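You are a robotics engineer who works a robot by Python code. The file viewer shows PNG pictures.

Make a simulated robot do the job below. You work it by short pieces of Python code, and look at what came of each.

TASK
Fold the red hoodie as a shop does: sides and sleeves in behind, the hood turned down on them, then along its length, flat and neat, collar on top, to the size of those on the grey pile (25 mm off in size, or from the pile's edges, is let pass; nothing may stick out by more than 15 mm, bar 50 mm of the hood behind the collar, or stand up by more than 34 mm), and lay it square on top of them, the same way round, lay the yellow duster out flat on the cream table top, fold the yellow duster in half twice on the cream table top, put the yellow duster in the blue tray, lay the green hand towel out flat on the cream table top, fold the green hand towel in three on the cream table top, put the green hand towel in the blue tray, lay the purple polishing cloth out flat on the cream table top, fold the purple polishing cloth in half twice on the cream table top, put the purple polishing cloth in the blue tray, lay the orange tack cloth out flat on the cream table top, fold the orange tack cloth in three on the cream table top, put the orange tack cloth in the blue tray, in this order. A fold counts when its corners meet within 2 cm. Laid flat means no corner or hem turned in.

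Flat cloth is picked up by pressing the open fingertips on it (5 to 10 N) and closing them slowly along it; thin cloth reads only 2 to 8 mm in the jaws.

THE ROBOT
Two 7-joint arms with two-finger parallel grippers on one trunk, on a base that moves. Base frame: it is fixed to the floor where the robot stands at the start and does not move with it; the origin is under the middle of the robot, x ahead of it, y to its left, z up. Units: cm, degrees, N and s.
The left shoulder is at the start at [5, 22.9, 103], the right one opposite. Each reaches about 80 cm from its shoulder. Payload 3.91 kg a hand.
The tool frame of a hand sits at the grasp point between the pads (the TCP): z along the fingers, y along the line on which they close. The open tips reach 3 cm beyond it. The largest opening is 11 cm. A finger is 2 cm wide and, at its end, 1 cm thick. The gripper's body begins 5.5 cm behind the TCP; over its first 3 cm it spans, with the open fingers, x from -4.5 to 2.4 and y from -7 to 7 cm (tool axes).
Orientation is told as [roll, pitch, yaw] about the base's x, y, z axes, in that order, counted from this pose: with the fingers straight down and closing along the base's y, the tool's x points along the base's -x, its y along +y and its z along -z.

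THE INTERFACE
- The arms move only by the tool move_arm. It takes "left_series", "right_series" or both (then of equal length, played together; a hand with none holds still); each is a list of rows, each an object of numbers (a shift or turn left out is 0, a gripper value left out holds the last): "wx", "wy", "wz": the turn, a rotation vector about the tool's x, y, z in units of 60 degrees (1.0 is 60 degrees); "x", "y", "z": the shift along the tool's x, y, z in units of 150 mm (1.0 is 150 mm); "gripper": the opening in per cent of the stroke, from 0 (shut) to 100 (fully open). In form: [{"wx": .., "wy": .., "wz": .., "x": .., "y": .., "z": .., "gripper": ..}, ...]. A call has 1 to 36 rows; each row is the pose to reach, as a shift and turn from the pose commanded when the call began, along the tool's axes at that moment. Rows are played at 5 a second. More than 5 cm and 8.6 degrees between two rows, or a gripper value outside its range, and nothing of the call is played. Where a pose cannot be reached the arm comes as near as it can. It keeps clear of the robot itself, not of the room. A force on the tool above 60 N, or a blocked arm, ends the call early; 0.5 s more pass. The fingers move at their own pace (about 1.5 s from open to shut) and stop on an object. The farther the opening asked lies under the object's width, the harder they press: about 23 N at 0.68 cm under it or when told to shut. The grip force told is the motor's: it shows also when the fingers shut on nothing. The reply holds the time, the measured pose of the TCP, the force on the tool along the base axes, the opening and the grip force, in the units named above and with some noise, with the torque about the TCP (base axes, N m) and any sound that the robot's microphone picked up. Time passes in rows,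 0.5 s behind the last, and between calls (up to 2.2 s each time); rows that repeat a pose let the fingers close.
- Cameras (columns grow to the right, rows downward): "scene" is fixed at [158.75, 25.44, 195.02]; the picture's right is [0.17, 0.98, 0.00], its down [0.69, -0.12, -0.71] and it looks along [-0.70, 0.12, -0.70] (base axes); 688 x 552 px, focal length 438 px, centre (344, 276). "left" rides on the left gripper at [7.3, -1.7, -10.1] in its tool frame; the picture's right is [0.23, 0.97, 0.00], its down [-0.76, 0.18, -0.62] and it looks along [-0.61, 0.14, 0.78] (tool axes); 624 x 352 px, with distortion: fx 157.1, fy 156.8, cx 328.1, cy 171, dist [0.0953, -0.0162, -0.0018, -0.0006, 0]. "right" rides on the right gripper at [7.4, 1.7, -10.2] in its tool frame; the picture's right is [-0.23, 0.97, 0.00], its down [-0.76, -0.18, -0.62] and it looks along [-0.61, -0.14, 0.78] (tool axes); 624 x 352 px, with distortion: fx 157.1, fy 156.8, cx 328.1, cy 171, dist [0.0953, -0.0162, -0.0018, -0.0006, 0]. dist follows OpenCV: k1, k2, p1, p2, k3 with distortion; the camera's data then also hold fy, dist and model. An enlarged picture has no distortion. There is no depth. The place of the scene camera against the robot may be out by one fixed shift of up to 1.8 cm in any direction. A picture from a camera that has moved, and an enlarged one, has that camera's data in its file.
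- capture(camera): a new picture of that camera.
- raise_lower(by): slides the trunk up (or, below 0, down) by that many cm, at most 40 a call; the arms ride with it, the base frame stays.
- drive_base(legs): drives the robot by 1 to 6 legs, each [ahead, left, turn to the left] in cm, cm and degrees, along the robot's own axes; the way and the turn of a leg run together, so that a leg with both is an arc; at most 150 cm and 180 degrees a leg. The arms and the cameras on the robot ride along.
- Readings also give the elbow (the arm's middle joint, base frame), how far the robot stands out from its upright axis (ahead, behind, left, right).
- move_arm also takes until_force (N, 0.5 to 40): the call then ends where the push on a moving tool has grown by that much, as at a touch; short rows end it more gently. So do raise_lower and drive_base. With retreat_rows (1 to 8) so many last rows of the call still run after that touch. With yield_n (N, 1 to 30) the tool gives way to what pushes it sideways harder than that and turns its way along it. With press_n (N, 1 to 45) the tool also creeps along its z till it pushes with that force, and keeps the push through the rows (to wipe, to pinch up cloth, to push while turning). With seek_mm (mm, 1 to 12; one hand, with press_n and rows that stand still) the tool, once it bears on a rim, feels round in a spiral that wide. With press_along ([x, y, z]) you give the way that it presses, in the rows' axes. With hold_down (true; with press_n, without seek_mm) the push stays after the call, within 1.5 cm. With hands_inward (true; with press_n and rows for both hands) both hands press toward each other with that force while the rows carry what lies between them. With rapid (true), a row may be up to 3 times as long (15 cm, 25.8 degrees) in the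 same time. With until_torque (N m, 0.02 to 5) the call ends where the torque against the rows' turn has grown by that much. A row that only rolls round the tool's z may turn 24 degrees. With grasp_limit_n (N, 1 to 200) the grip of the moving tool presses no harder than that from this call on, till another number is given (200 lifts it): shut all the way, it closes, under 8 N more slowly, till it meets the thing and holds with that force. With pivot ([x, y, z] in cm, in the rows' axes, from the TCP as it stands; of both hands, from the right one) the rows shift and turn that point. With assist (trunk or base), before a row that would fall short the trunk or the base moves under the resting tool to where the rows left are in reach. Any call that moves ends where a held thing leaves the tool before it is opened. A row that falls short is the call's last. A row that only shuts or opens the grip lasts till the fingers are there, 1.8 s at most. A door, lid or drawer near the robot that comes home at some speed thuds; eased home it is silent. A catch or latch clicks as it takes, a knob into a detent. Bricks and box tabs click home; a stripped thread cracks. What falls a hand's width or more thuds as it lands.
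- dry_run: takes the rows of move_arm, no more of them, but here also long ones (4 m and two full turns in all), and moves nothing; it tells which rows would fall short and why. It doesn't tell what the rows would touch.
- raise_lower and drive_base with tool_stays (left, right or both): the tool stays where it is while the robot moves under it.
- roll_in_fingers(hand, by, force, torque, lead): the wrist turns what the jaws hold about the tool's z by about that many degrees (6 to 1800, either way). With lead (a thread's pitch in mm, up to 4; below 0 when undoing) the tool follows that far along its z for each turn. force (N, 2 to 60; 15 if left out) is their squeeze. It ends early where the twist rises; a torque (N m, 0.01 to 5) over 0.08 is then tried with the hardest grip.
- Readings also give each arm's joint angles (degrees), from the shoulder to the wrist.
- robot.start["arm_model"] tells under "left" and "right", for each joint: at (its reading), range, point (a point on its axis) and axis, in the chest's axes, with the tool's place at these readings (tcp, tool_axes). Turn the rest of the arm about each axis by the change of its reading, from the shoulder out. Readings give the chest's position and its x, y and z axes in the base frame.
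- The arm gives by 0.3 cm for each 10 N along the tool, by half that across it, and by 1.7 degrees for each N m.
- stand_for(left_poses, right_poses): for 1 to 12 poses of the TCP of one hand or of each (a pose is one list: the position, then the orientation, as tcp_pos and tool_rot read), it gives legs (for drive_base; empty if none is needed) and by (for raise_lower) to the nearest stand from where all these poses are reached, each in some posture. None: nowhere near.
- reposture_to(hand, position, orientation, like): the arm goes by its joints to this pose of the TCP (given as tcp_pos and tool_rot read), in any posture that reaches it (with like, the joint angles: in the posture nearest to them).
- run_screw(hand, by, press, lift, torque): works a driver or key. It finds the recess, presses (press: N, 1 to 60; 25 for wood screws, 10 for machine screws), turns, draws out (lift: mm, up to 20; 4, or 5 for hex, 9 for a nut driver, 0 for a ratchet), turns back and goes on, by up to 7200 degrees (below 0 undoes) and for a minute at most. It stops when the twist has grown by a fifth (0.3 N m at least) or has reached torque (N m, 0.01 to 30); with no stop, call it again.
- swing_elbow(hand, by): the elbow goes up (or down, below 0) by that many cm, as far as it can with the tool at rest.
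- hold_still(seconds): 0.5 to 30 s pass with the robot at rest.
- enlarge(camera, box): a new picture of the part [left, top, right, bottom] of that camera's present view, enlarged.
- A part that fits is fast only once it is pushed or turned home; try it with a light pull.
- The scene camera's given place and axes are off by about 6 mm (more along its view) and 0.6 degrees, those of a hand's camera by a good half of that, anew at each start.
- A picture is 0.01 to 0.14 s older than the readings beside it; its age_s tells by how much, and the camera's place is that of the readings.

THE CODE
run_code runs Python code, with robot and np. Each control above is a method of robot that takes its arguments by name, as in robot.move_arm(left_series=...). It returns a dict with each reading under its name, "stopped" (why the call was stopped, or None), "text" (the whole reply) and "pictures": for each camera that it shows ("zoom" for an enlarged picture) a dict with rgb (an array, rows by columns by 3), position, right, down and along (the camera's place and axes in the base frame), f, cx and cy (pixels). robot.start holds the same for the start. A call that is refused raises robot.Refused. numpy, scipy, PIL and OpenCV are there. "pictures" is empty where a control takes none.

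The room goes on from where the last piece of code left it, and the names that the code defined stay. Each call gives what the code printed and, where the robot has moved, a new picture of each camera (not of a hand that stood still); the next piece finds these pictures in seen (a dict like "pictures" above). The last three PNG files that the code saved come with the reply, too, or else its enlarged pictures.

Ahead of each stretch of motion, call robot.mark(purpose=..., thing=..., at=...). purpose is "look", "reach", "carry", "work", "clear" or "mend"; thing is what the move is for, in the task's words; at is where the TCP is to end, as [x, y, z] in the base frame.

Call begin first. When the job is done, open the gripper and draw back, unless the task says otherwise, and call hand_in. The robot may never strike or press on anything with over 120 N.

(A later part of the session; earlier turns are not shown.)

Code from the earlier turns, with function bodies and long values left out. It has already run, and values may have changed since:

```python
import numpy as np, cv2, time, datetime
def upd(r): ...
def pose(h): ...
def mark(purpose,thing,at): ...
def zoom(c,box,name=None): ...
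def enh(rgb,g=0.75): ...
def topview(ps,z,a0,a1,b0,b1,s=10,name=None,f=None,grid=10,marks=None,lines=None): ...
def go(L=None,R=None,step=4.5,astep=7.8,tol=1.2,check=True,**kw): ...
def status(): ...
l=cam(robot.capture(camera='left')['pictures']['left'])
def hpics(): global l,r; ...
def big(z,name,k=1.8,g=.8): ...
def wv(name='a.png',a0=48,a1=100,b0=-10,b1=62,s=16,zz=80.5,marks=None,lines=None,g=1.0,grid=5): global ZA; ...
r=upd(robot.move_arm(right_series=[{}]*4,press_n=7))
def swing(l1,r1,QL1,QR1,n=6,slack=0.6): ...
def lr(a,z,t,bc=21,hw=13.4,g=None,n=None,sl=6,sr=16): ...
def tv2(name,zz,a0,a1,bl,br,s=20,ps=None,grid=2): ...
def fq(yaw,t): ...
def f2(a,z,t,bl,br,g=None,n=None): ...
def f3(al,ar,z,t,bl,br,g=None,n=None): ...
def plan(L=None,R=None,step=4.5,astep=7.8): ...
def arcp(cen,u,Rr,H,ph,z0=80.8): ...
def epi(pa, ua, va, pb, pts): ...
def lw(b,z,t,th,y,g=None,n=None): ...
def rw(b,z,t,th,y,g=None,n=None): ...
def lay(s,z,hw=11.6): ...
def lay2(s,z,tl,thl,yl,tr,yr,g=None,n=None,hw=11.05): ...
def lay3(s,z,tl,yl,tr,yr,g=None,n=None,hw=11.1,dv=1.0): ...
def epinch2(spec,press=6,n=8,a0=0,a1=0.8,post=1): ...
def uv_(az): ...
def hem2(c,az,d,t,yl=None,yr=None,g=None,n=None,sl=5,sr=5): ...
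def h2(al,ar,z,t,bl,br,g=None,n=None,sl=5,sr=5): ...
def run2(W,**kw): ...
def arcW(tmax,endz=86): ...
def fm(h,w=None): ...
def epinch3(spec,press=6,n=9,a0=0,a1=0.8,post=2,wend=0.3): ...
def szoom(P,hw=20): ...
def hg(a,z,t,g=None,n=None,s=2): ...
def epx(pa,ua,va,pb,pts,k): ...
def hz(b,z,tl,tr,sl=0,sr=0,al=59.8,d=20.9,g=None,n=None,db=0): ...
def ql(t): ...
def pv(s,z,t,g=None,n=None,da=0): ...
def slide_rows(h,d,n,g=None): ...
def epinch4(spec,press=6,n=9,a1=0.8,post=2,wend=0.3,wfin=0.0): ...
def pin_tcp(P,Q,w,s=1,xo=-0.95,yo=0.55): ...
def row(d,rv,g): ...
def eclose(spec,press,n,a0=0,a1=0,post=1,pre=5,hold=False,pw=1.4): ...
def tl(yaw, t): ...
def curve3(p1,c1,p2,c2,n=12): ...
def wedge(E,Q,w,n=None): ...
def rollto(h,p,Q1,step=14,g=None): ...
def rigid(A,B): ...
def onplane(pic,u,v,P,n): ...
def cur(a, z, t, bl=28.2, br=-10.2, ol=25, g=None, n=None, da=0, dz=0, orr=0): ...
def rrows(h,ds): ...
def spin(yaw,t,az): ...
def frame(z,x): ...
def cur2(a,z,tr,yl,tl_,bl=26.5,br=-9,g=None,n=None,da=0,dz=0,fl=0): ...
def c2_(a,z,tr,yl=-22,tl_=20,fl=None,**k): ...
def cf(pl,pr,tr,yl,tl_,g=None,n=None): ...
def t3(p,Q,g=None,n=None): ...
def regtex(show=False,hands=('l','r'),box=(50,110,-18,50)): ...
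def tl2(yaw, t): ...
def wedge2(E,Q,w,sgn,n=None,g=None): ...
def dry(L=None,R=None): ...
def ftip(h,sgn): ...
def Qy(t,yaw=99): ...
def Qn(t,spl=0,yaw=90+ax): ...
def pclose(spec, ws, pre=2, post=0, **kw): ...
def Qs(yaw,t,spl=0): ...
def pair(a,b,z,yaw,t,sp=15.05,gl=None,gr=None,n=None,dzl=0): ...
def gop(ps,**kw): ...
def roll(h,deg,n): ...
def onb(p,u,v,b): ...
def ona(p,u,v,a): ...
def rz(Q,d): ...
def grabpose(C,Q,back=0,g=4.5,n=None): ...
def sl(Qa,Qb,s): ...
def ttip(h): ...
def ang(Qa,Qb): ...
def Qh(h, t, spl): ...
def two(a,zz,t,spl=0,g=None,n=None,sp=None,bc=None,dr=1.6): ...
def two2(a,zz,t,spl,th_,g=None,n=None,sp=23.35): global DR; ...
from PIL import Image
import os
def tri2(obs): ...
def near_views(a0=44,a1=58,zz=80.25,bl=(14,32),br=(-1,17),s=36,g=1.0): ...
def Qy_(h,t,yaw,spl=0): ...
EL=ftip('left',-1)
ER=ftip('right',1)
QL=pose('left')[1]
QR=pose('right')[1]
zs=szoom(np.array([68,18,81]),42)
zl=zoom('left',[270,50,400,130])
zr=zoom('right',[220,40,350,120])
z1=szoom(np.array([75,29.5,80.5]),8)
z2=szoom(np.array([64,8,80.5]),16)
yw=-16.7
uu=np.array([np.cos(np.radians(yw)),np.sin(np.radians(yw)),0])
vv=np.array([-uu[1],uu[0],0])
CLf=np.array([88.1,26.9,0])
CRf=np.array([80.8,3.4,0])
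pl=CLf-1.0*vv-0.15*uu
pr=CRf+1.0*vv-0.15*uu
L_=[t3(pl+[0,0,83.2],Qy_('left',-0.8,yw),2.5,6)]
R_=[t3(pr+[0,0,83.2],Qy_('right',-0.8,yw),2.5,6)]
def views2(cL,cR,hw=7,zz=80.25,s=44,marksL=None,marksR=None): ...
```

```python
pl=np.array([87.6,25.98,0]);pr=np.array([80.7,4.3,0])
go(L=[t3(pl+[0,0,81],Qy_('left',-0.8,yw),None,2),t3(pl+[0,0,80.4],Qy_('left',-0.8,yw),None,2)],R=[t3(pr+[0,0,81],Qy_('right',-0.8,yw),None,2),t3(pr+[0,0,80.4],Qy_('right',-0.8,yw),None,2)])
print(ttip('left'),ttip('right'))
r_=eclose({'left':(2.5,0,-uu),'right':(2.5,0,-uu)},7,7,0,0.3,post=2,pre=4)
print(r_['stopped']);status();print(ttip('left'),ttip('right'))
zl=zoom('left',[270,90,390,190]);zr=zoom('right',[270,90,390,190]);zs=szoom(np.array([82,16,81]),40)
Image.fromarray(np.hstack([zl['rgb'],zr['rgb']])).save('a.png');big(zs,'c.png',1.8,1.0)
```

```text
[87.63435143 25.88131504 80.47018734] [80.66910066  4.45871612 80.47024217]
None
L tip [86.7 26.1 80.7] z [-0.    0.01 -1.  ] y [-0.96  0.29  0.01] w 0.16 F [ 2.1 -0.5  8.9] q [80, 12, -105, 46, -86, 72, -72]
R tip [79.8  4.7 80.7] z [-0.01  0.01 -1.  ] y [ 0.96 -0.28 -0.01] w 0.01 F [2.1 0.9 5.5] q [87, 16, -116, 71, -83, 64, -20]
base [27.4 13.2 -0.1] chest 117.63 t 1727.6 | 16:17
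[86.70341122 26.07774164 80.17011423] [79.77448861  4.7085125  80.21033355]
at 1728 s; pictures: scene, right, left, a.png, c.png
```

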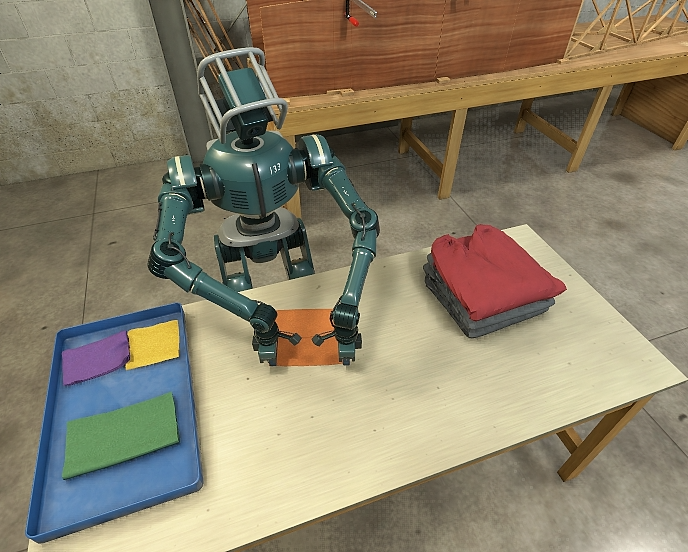

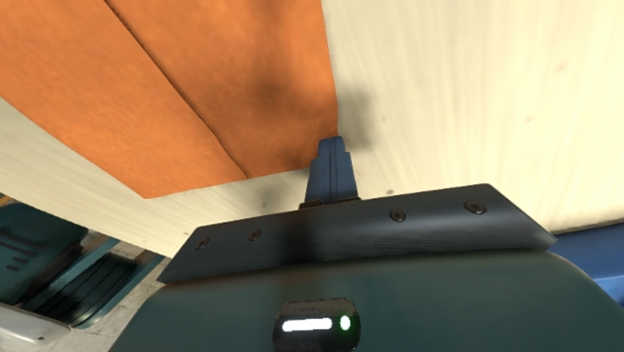

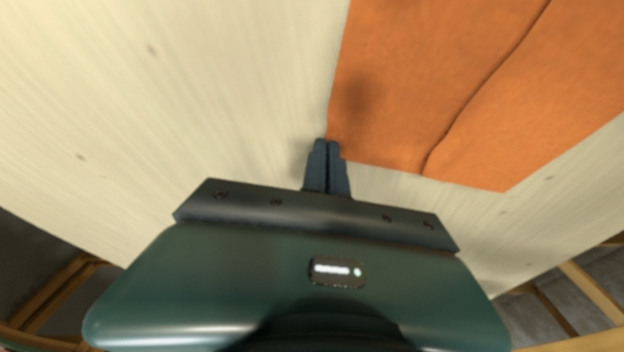

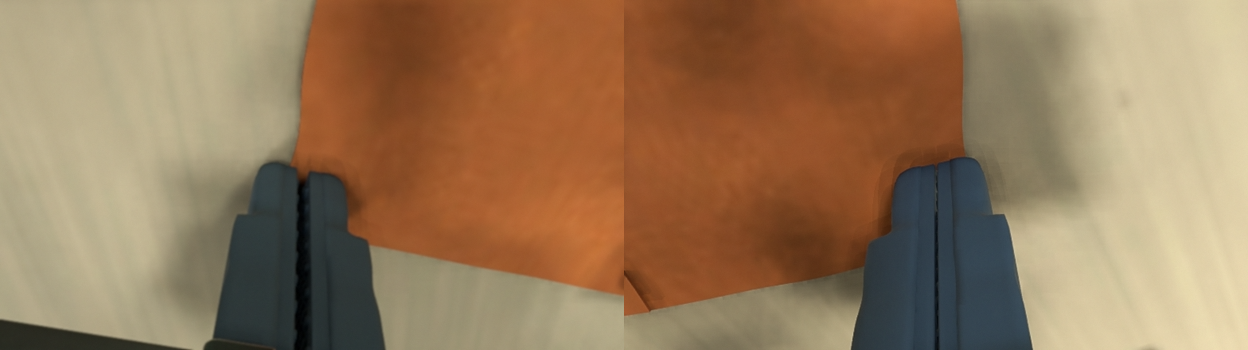

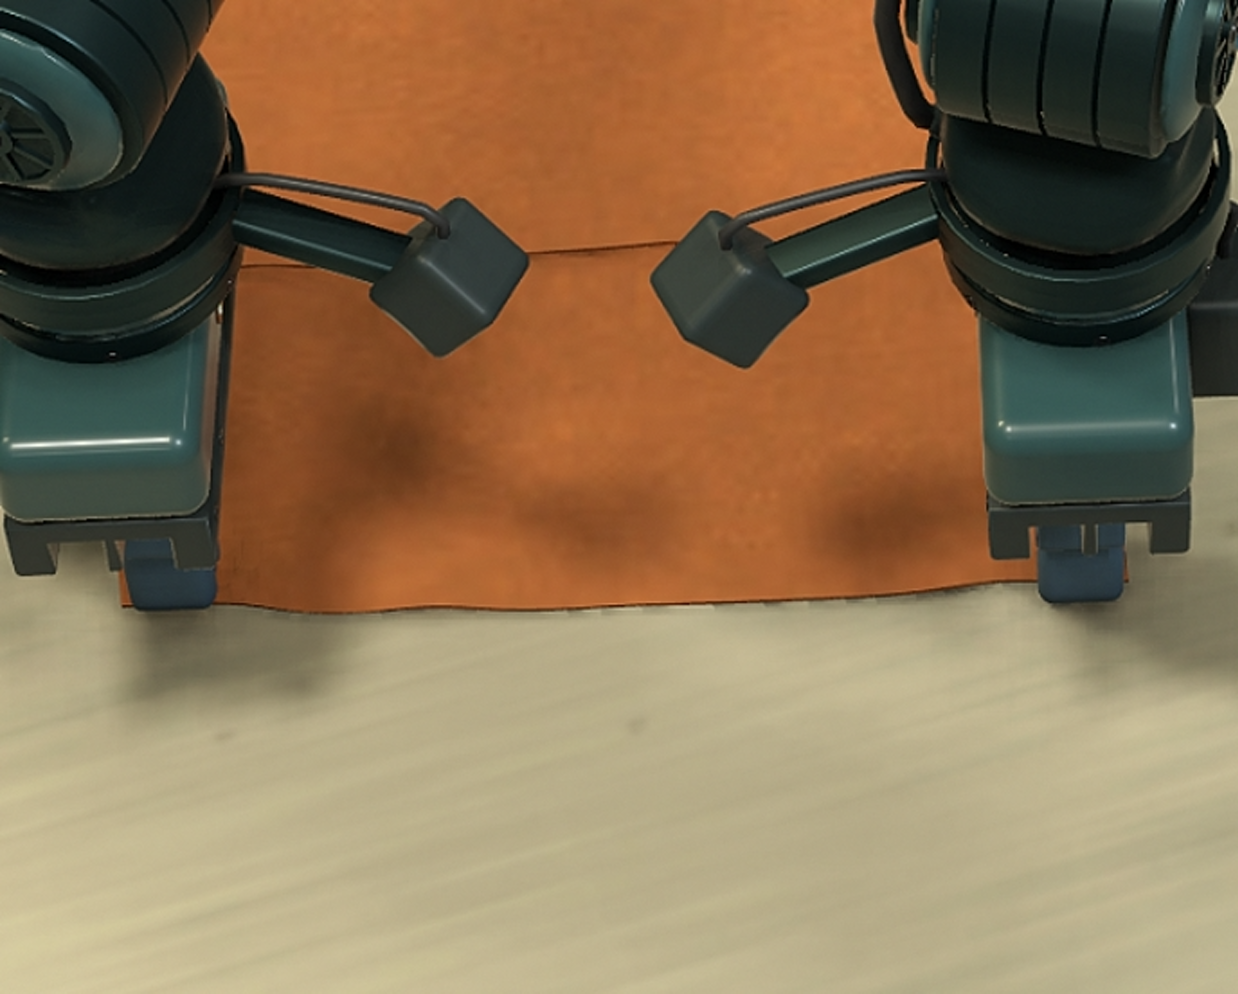

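```python
mark('mend','orange tack cloth: far corners, pinch again',[83,15.6,83.2])
pl=np.array([88.05,26.9,0])-1.2*vv-0.9*uu;pr=np.array([80.5,3.25,0])+1.2*vv-0.9*uu
QL=Qy_('left',-1.7,yw);QR=Qy_('right',-1.7,yw)
tl_,tr_=ttip('left'),ttip('right')
go(L=[t3(tl_+[0,0,0.6],QL,1.2,2),t3(pl+[0,0,81.4],QL,4.2,4)],R=[t3(tr_+[0,0,0.6],QR,1.2,2),t3(pr+[0,0,81.4],QR,4.2,4)]);status()
views2(pl,pr,5,s=60);print(pl,pr)
```

```text
L tip [86.8 26.1 81.4] z [-0.03  0.01 -1.  ] y [-0.96  0.29  0.03] w 4.24 F [-0.7  0.   0.1] q [80, 11, -104, 44, -85, 74, -73]
R tip [79.8  4.8 81.4] z [-0.04  0.01 -1.  ] y [ 0.96 -0.29 -0.04] w 4.2 F [ 0.2 -0.8  0.9] q [87, 16, -115, 70, -81, 66, -21]
base [27.4 13.2 -0.1] chest 117.68 t 1729.2 | 16:17
[86.84312713 26.00923747  0.        ] [79.98279238  4.65801146  0.        ]
at 1729 s; pictures: scene, right, left, c.png
```

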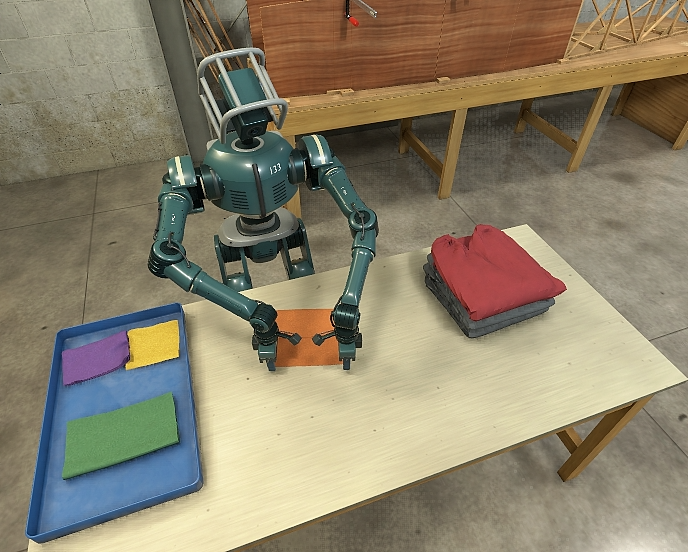

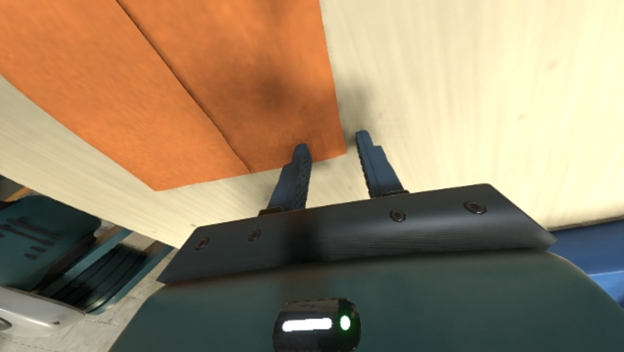

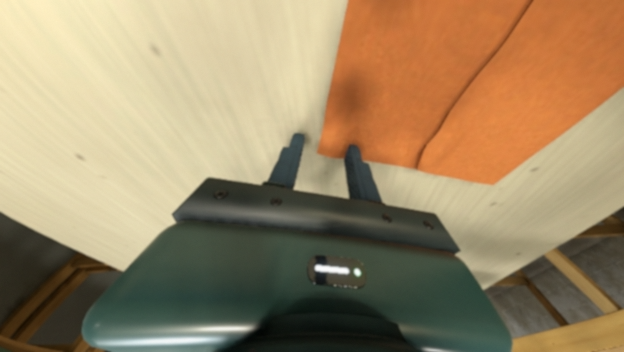

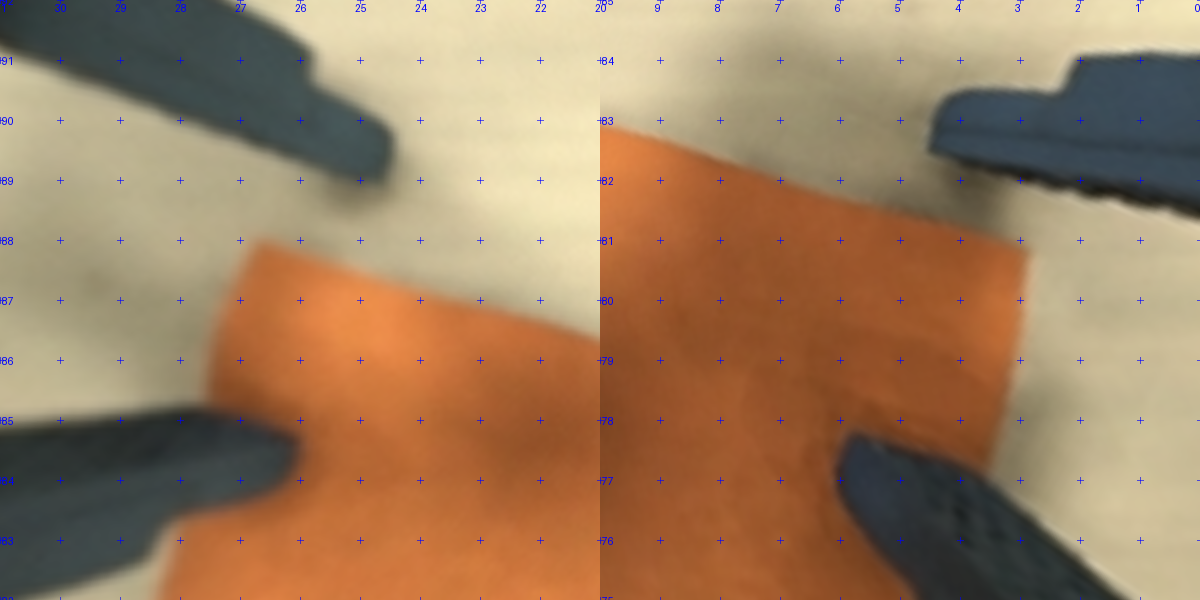

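```python
pl=np.array([88.0,26.65,0])-1.15*vv-0.95*uu;pr=np.array([80.85,2.85,0])+1.2*vv-0.9*uu
go(L=[t3(pl+[0,0,80.4],QL,None,3)],R=[t3(pr+[0,0,80.4],QR,None,3)])
r_=eclose({'left':(4.2,0,-uu),'right':(4.2,0,-uu)},7,12,0,0.3,post=2,pre=4)
print(r_['stopped']);status();print(ttip('left'),ttip('right'))
zl=zoom('left',[270,90,390,190]);zr=zoom('right',[270,90,390,190]);zs=szoom(np.array([82,16,81]),40)
Image.fromarray(np.hstack([zl['rgb'],zr['rgb']])).save('a.png');big(zs,'c.png',1.8,1.0)
```

```text
None
L tip [85.  26.2 80.7] z [-0.03  0.   -1.  ] y [-0.96  0.29  0.03] w 0.73 F [ 1.5 -0.   7.5] q [80, 15, -105, 53, -86, 72, -68]
R tip [78.6  4.8 80.7] z [-0.02  0.01 -1.  ] y [ 0.96 -0.29 -0.03] w 0.23 F [-1.1  1.2  5.5] q [87, 17, -116, 74, -83, 64, -17]
base [27.4 13.2 -0.1] chest 117.67 t 1733.9 | 16:18
[84.97573346 26.20535834 80.24136152] [78.59563169  4.77667449 80.19106913]
at 1734 s; pictures: scene, right, left, a.png, c.png
```

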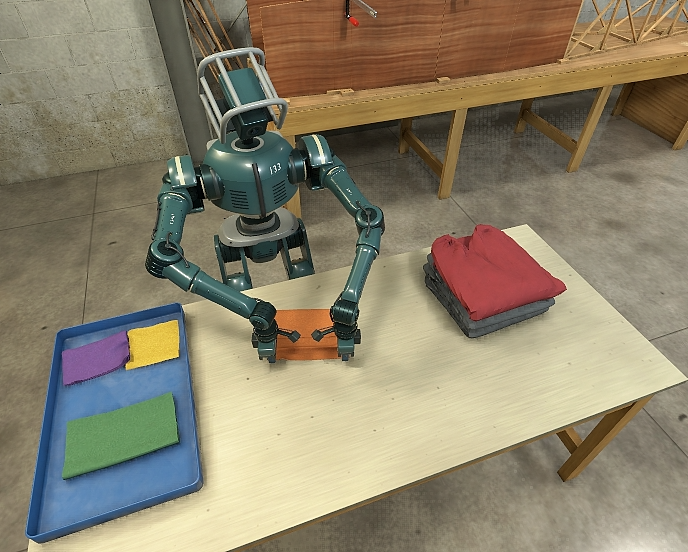

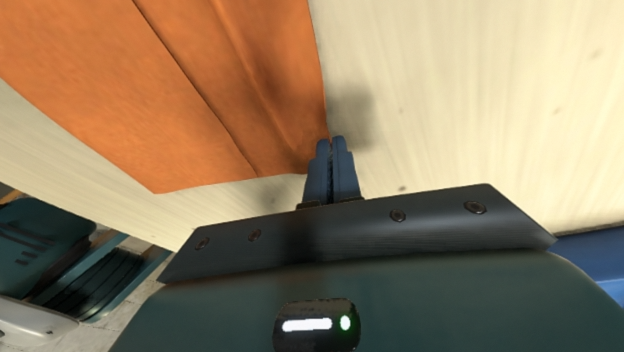

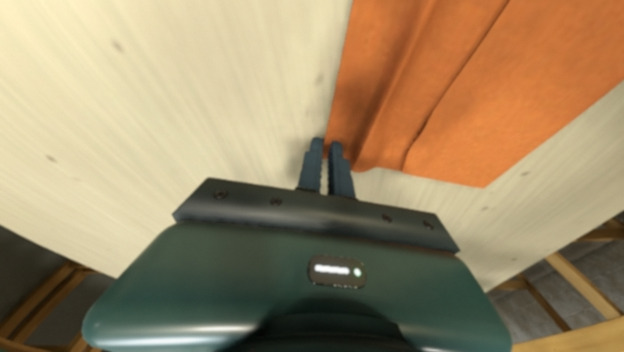

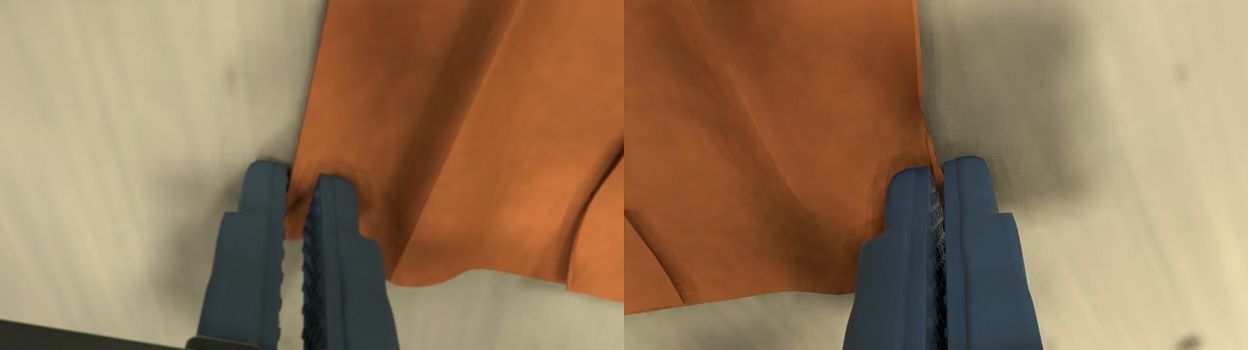

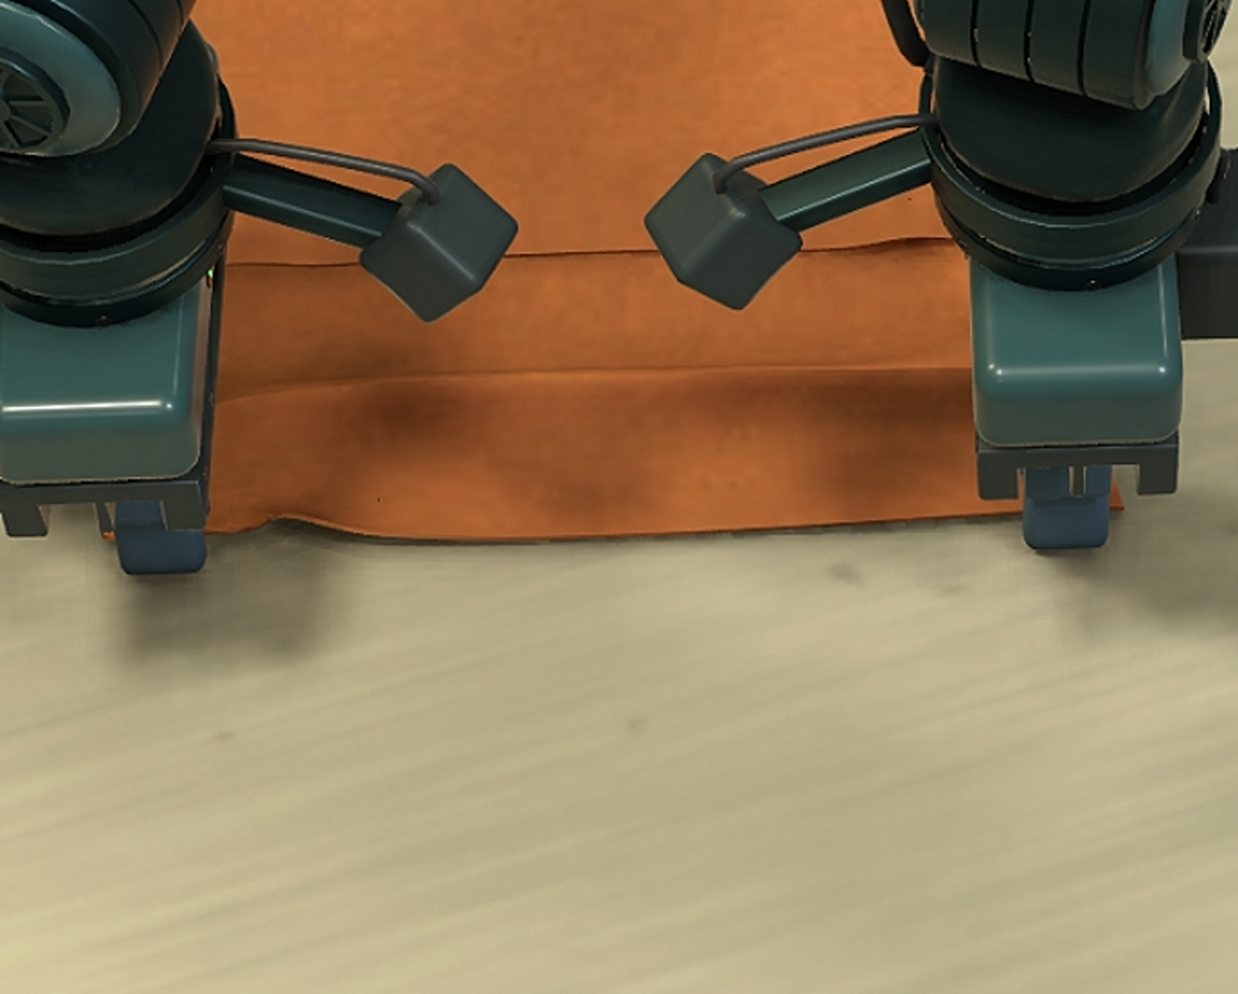

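```python
tr_=ttip('right');tl_=ttip('left')
go(R=[t3(tr_+0.3*vv+[0,0,1.5],Qy_('right',0,yw),0,2),t3(tr_+0.7*vv-0.3*uu+[0,0,3.5],Qy_('right',2,yw),0,3)]);status()
zl=zoom('left',[270,70,400,190]);zr=zoom('right',[260,70,390,190]);zs=szoom(np.array([82,16,81]),40)
Image.fromarray(np.hstack([zl['rgb'],zr['rgb']])).save('a.png');big(zs,'c.png',1.8,1.0)
```

```text
L tip [85.  26.2 80.7] z [-0.03  0.   -1.  ] y [-0.96  0.29  0.03] w 0.74 F [ 1.4 -0.1  7.4] q [80, 15, -105, 52, -86, 72, -69]
R tip [78.5  5.4 83.9] z [ 0.03 -0.01 -1.  ] y [ 0.96 -0.28  0.03] w 0.23 F [0.4 1.1 0.3] q [91, 17, -116, 79, -85, 66, -12]
base [27.4 13.2 -0.1] chest 117.67 t 1735.8 | 16:19
at 1736 s; pictures: scene, right, a.png, c.png
```

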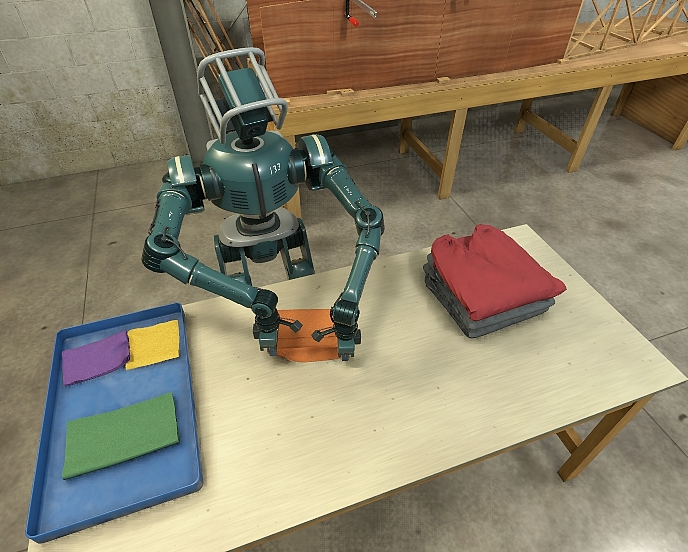

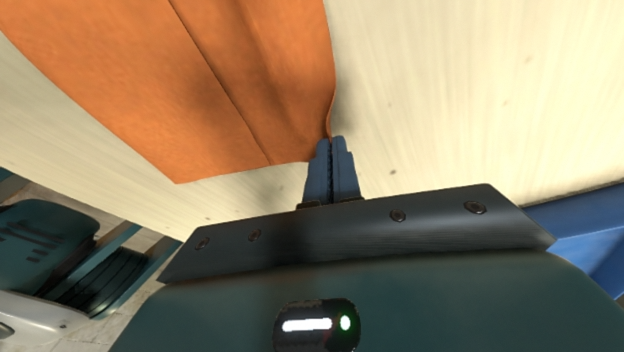

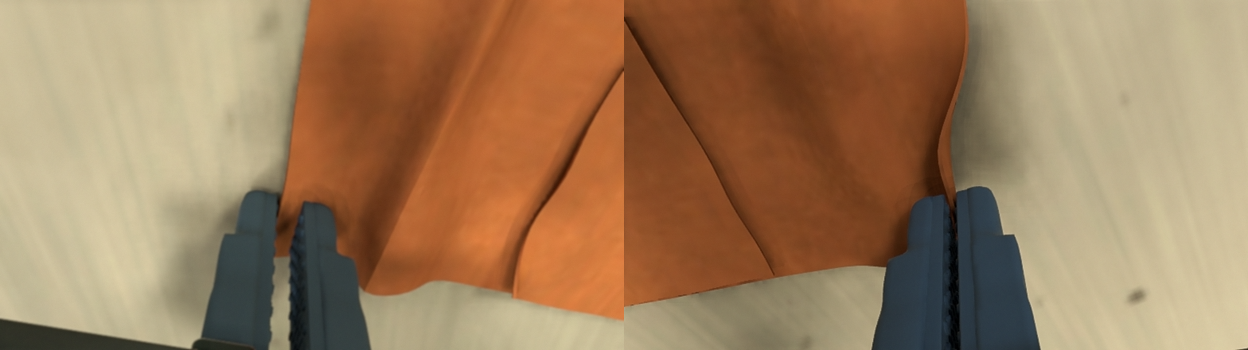

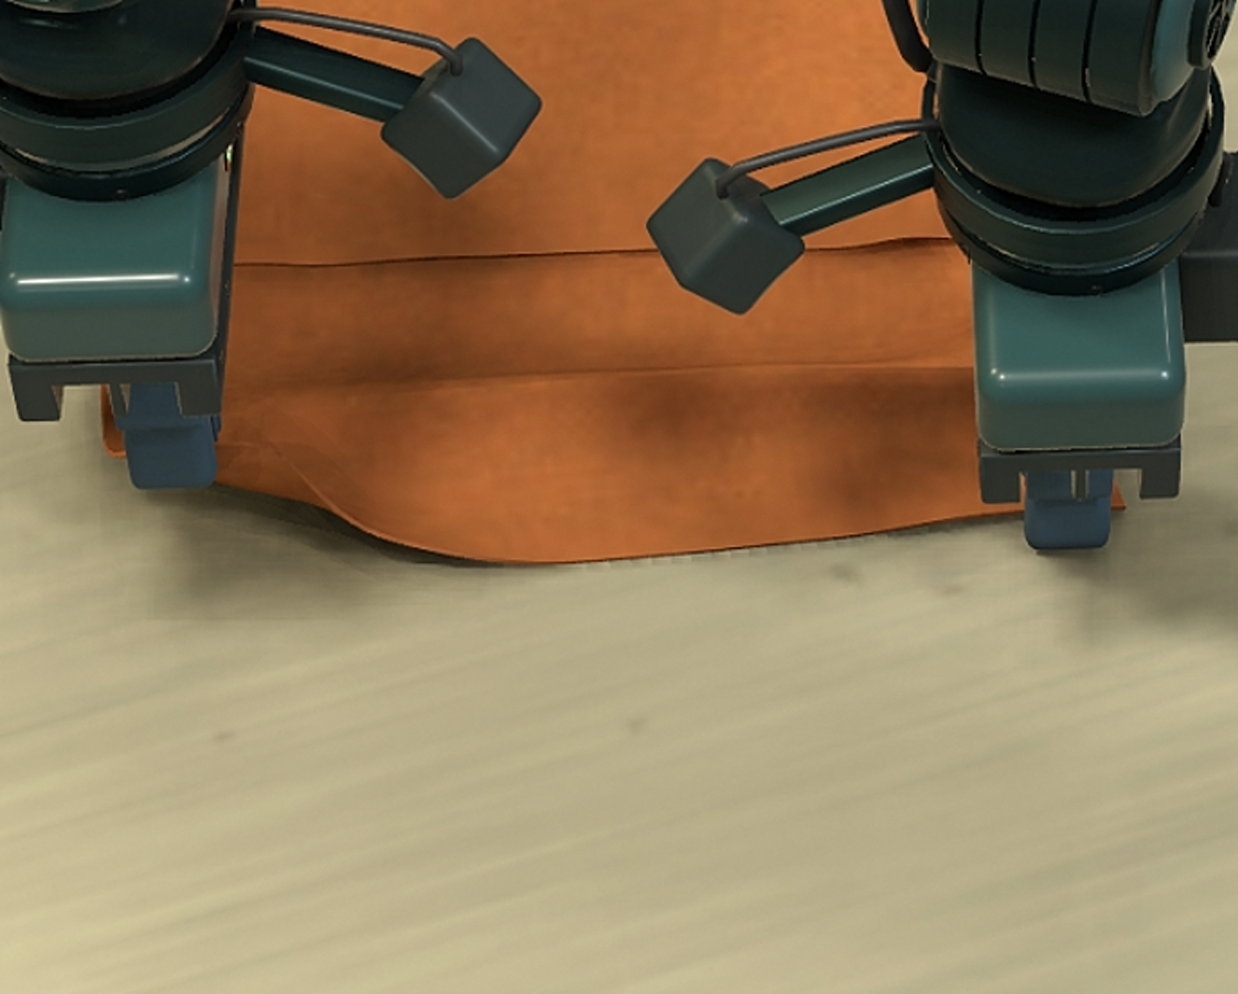

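```python
tl_=ttip('left');tr_=ttip('right')
QL=Qy_('left',-0.5,yw)
go(L=[t3(tl_+[0,0,-0.12]+0.3*uu,QL,1.2,2),t3(tl_+[0,0,-0.12]+2.3*uu,QL,1.2,4)],R=[t3(tr_+0.5*uu-0.2*vv+[0,0,-0.6],Qy_('right',2,yw),0,2),t3(tr_+1.3*uu-0.55*vv+[0,0,-2.0],Qy_('right',0,yw),0,4)]);status()
tl2_=ttip('left');QL=Qy_('left',-0.9,yw)
go(L=[t3(tl2_+[0,0,0.9],QL,1.6,2),t3(tl2_-0.6*uu+[0,0,1.3],QL,3.4,3)]);status()
views2(ttip('left'),ttip('right'),5,s=60)
zs=szoom(np.array([82,16,81]),40);big(zs,'b.png',1.8,1.0)
```

```text
L tip [86.9 25.8 80.6] z [-0.02  0.01 -1.  ] y [-0.96  0.29  0.02] w 1.28 F [-1.   1.3  9.9] q [79, 10, -104, 44, -86, 72, -74]
R tip [79.5  4.6 81.8] z [ 0. -0. -1.] y [ 0.96 -0.29  0.  ] w 0.23 F [-0.8 -0.3  0.5] q [88, 16, -115, 73, -84, 65, -17]
base [27.4 13.2 -0.1] chest 117.68 t 1737.5 | 16:20
L tip [86.5 25.9 81.6] z [-0.01  0.01 -1.  ] y [-0.96  0.29  0.01] w 3.38 F [ 1.2 -0.3  0. ] q [81, 13, -104, 49, -86, 73, -70]
R tip [79.6  4.6 81.7] z [ 0. -0. -1.] y [ 0.96 -0.29  0.  ] w 0.23 F [ 0.8 -0.5  0.3] q [88, 16, -115, 73, -84, 65, -17]
base [27.4 13.2 -0.1] chest 117.69 t 1738.7 | 16:20
at 1739 s; pictures: scene, right, left, c.png, b.png
```

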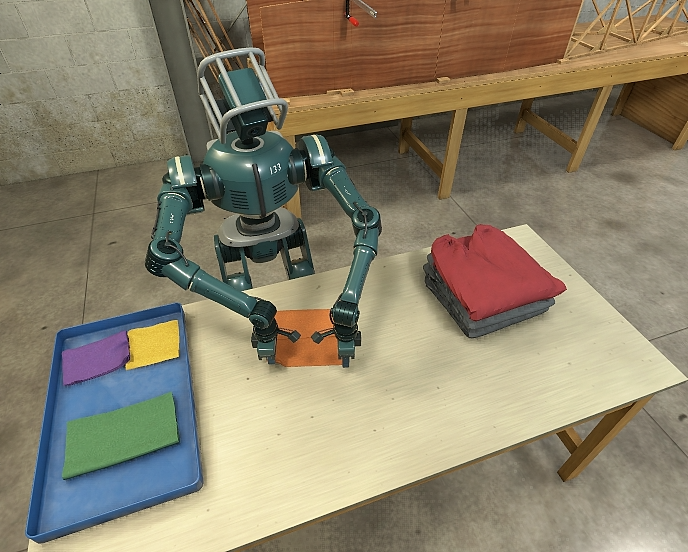

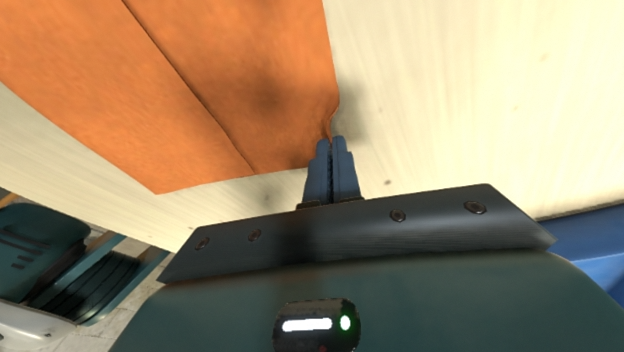

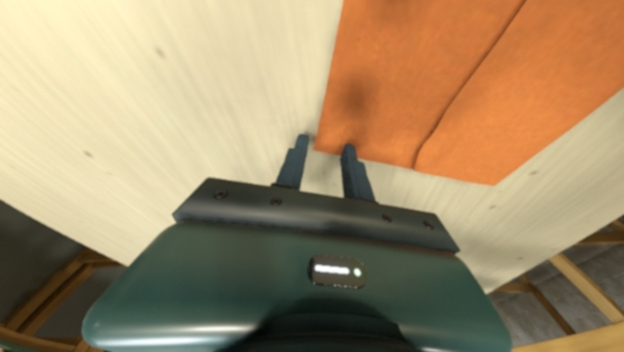

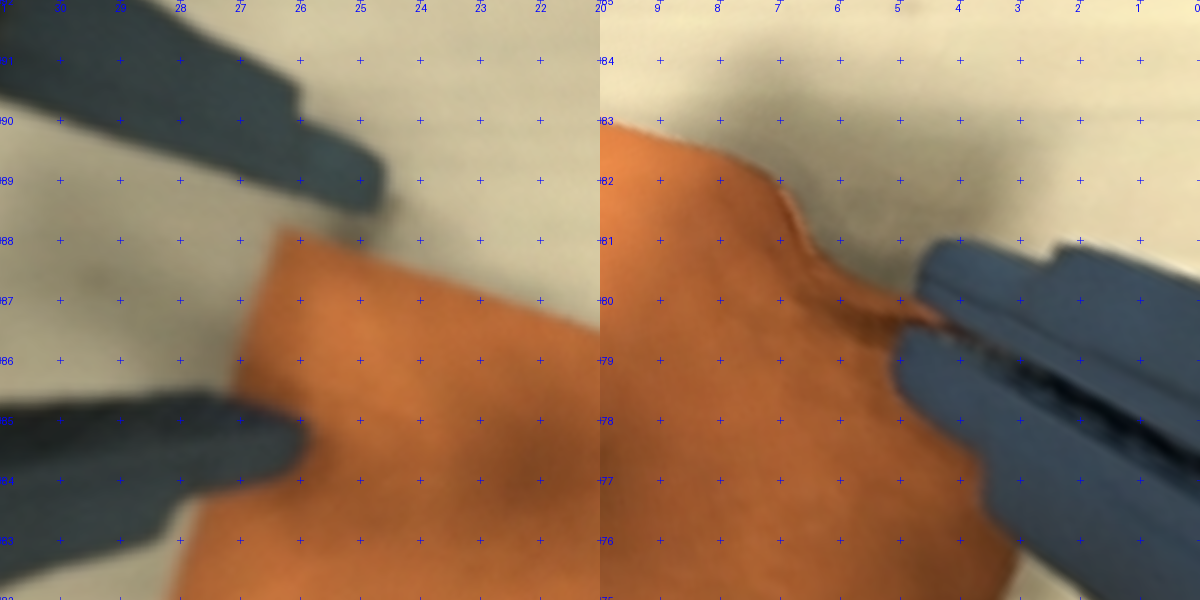

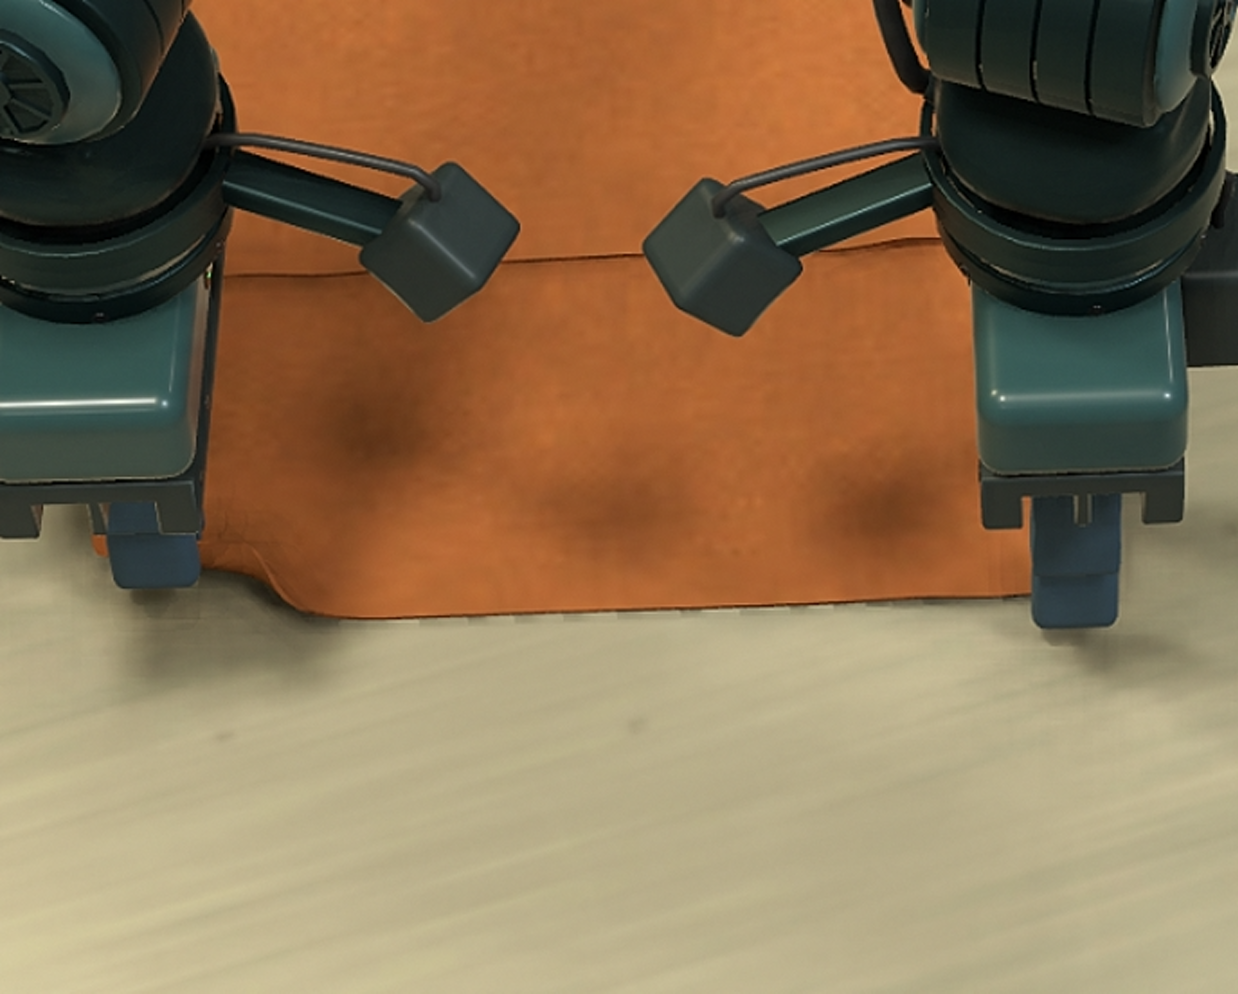

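```python
pl=np.array([88.2,26.25,0])-1.6*vv-0.95*uu
go(L=[t3(pl+[0,0,80.4],QL,None,3)]);print(pl,ttip('left'))
r_=eclose({'left':(3.4,0,-uu)},7,10,0,0.2,post=2,pre=4)
print(r_['stopped']);status();print(ttip('left'),ttip('right'))
zl=zoom('left',[270,70,410,190]);zr=zoom('right',[260,70,400,190]);zs=szoom(np.array([82,16,81]),40)
Image.fromarray(np.hstack([zl['rgb'],zr['rgb']])).save('a.png');big(zs,'c.png',1.8,1.0)
```

```text
[86.8302918 24.9904765  0.       ] [86.82936831 24.96487042 80.26022846]
None
L tip [85.4 25.3 80.8] z [-0.01  0.01 -1.  ] y [-0.96  0.29  0.01] w 0.0 F [ 2.4 -0.8  7. ] q [80, 14, -105, 52, -87, 71, -68]
R tip [79.5  4.6 81.7] z [ 0. -0. -1.] y [ 0.96 -0.29  0.  ] w 0.23 F [0.2 0.4 0.3] q [88, 16, -115, 73, -84, 65, -17]
base [27.4 13.2 -0.1] chest 117.69 t 1747.8 | 16:21
[85.39669394 25.25710466 80.27022846] [79.54534043  4.60749527 81.23003655]
at 1748 s; pictures: scene, left, a.png, c.png
```

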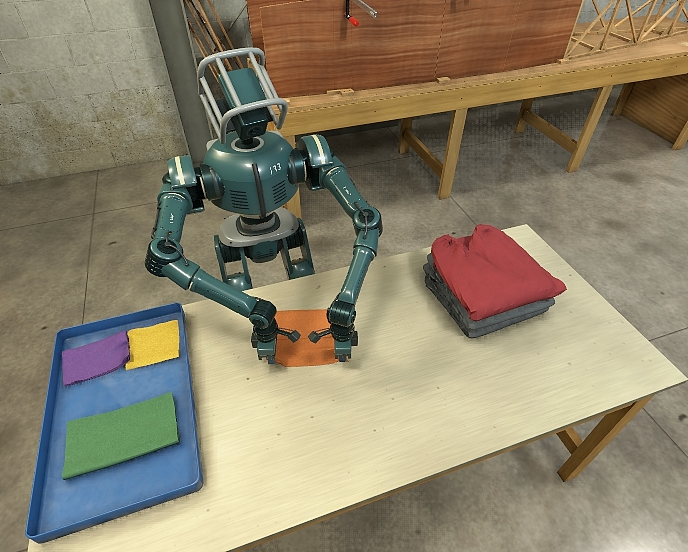

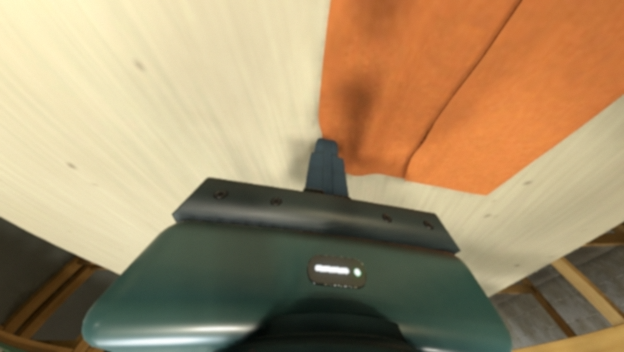

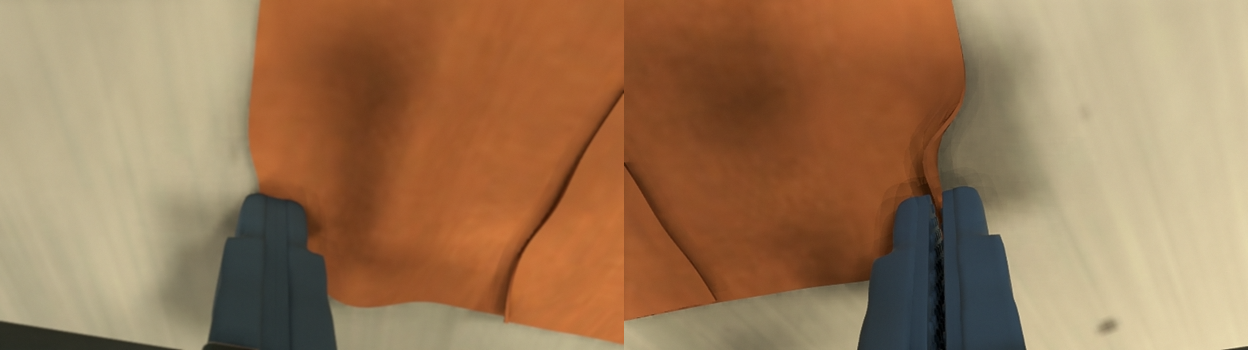

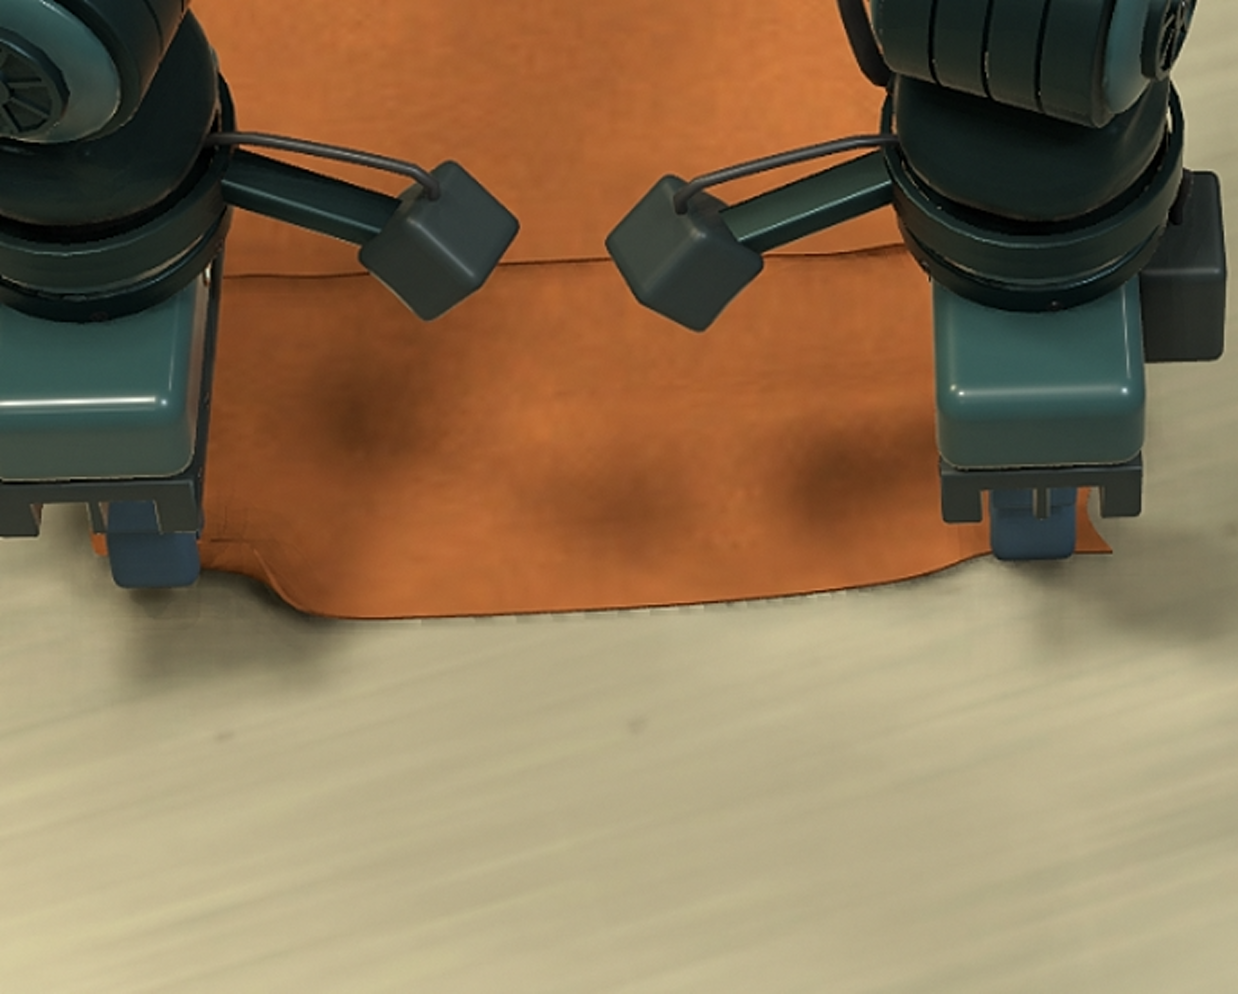

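```python
tl_=ttip('left');QL=Qy_('left',-0.9,yw)
go(L=[t3(tl_+[0,0,1.2]+0.2*uu,QL,1.2,2),t3(tl_+0.2*uu+0.2*vv+[0,0,2.0],QL,5.2,5)]);status()
views2(ttip('left'),ttip('right'),5,s=60)
zs=szoom(np.array([84,24,81]),18);big(zs,'b.png',1.5,1.0)
```

```text
L tip [85.5 25.7 82.2] z [-0.02  0.   -1.  ] y [-0.96  0.29  0.02] w 5.17 F [-0.7  0.  -0.5] q [82, 15, -104, 54, -86, 73, -68]
R tip [79.6  4.6 81.7] z [ 0. -0. -1.] y [ 0.96 -0.29  0.  ] w 0.23 F [-0.5 -0.3 -0.1] q [88, 16, -115, 73, -84, 65, -17]
base [27.4 13.2 -0.1] chest 117.69 t 1749.6 | 16:23
at 1750 s; pictures: scene, left, c.png, b.png
```

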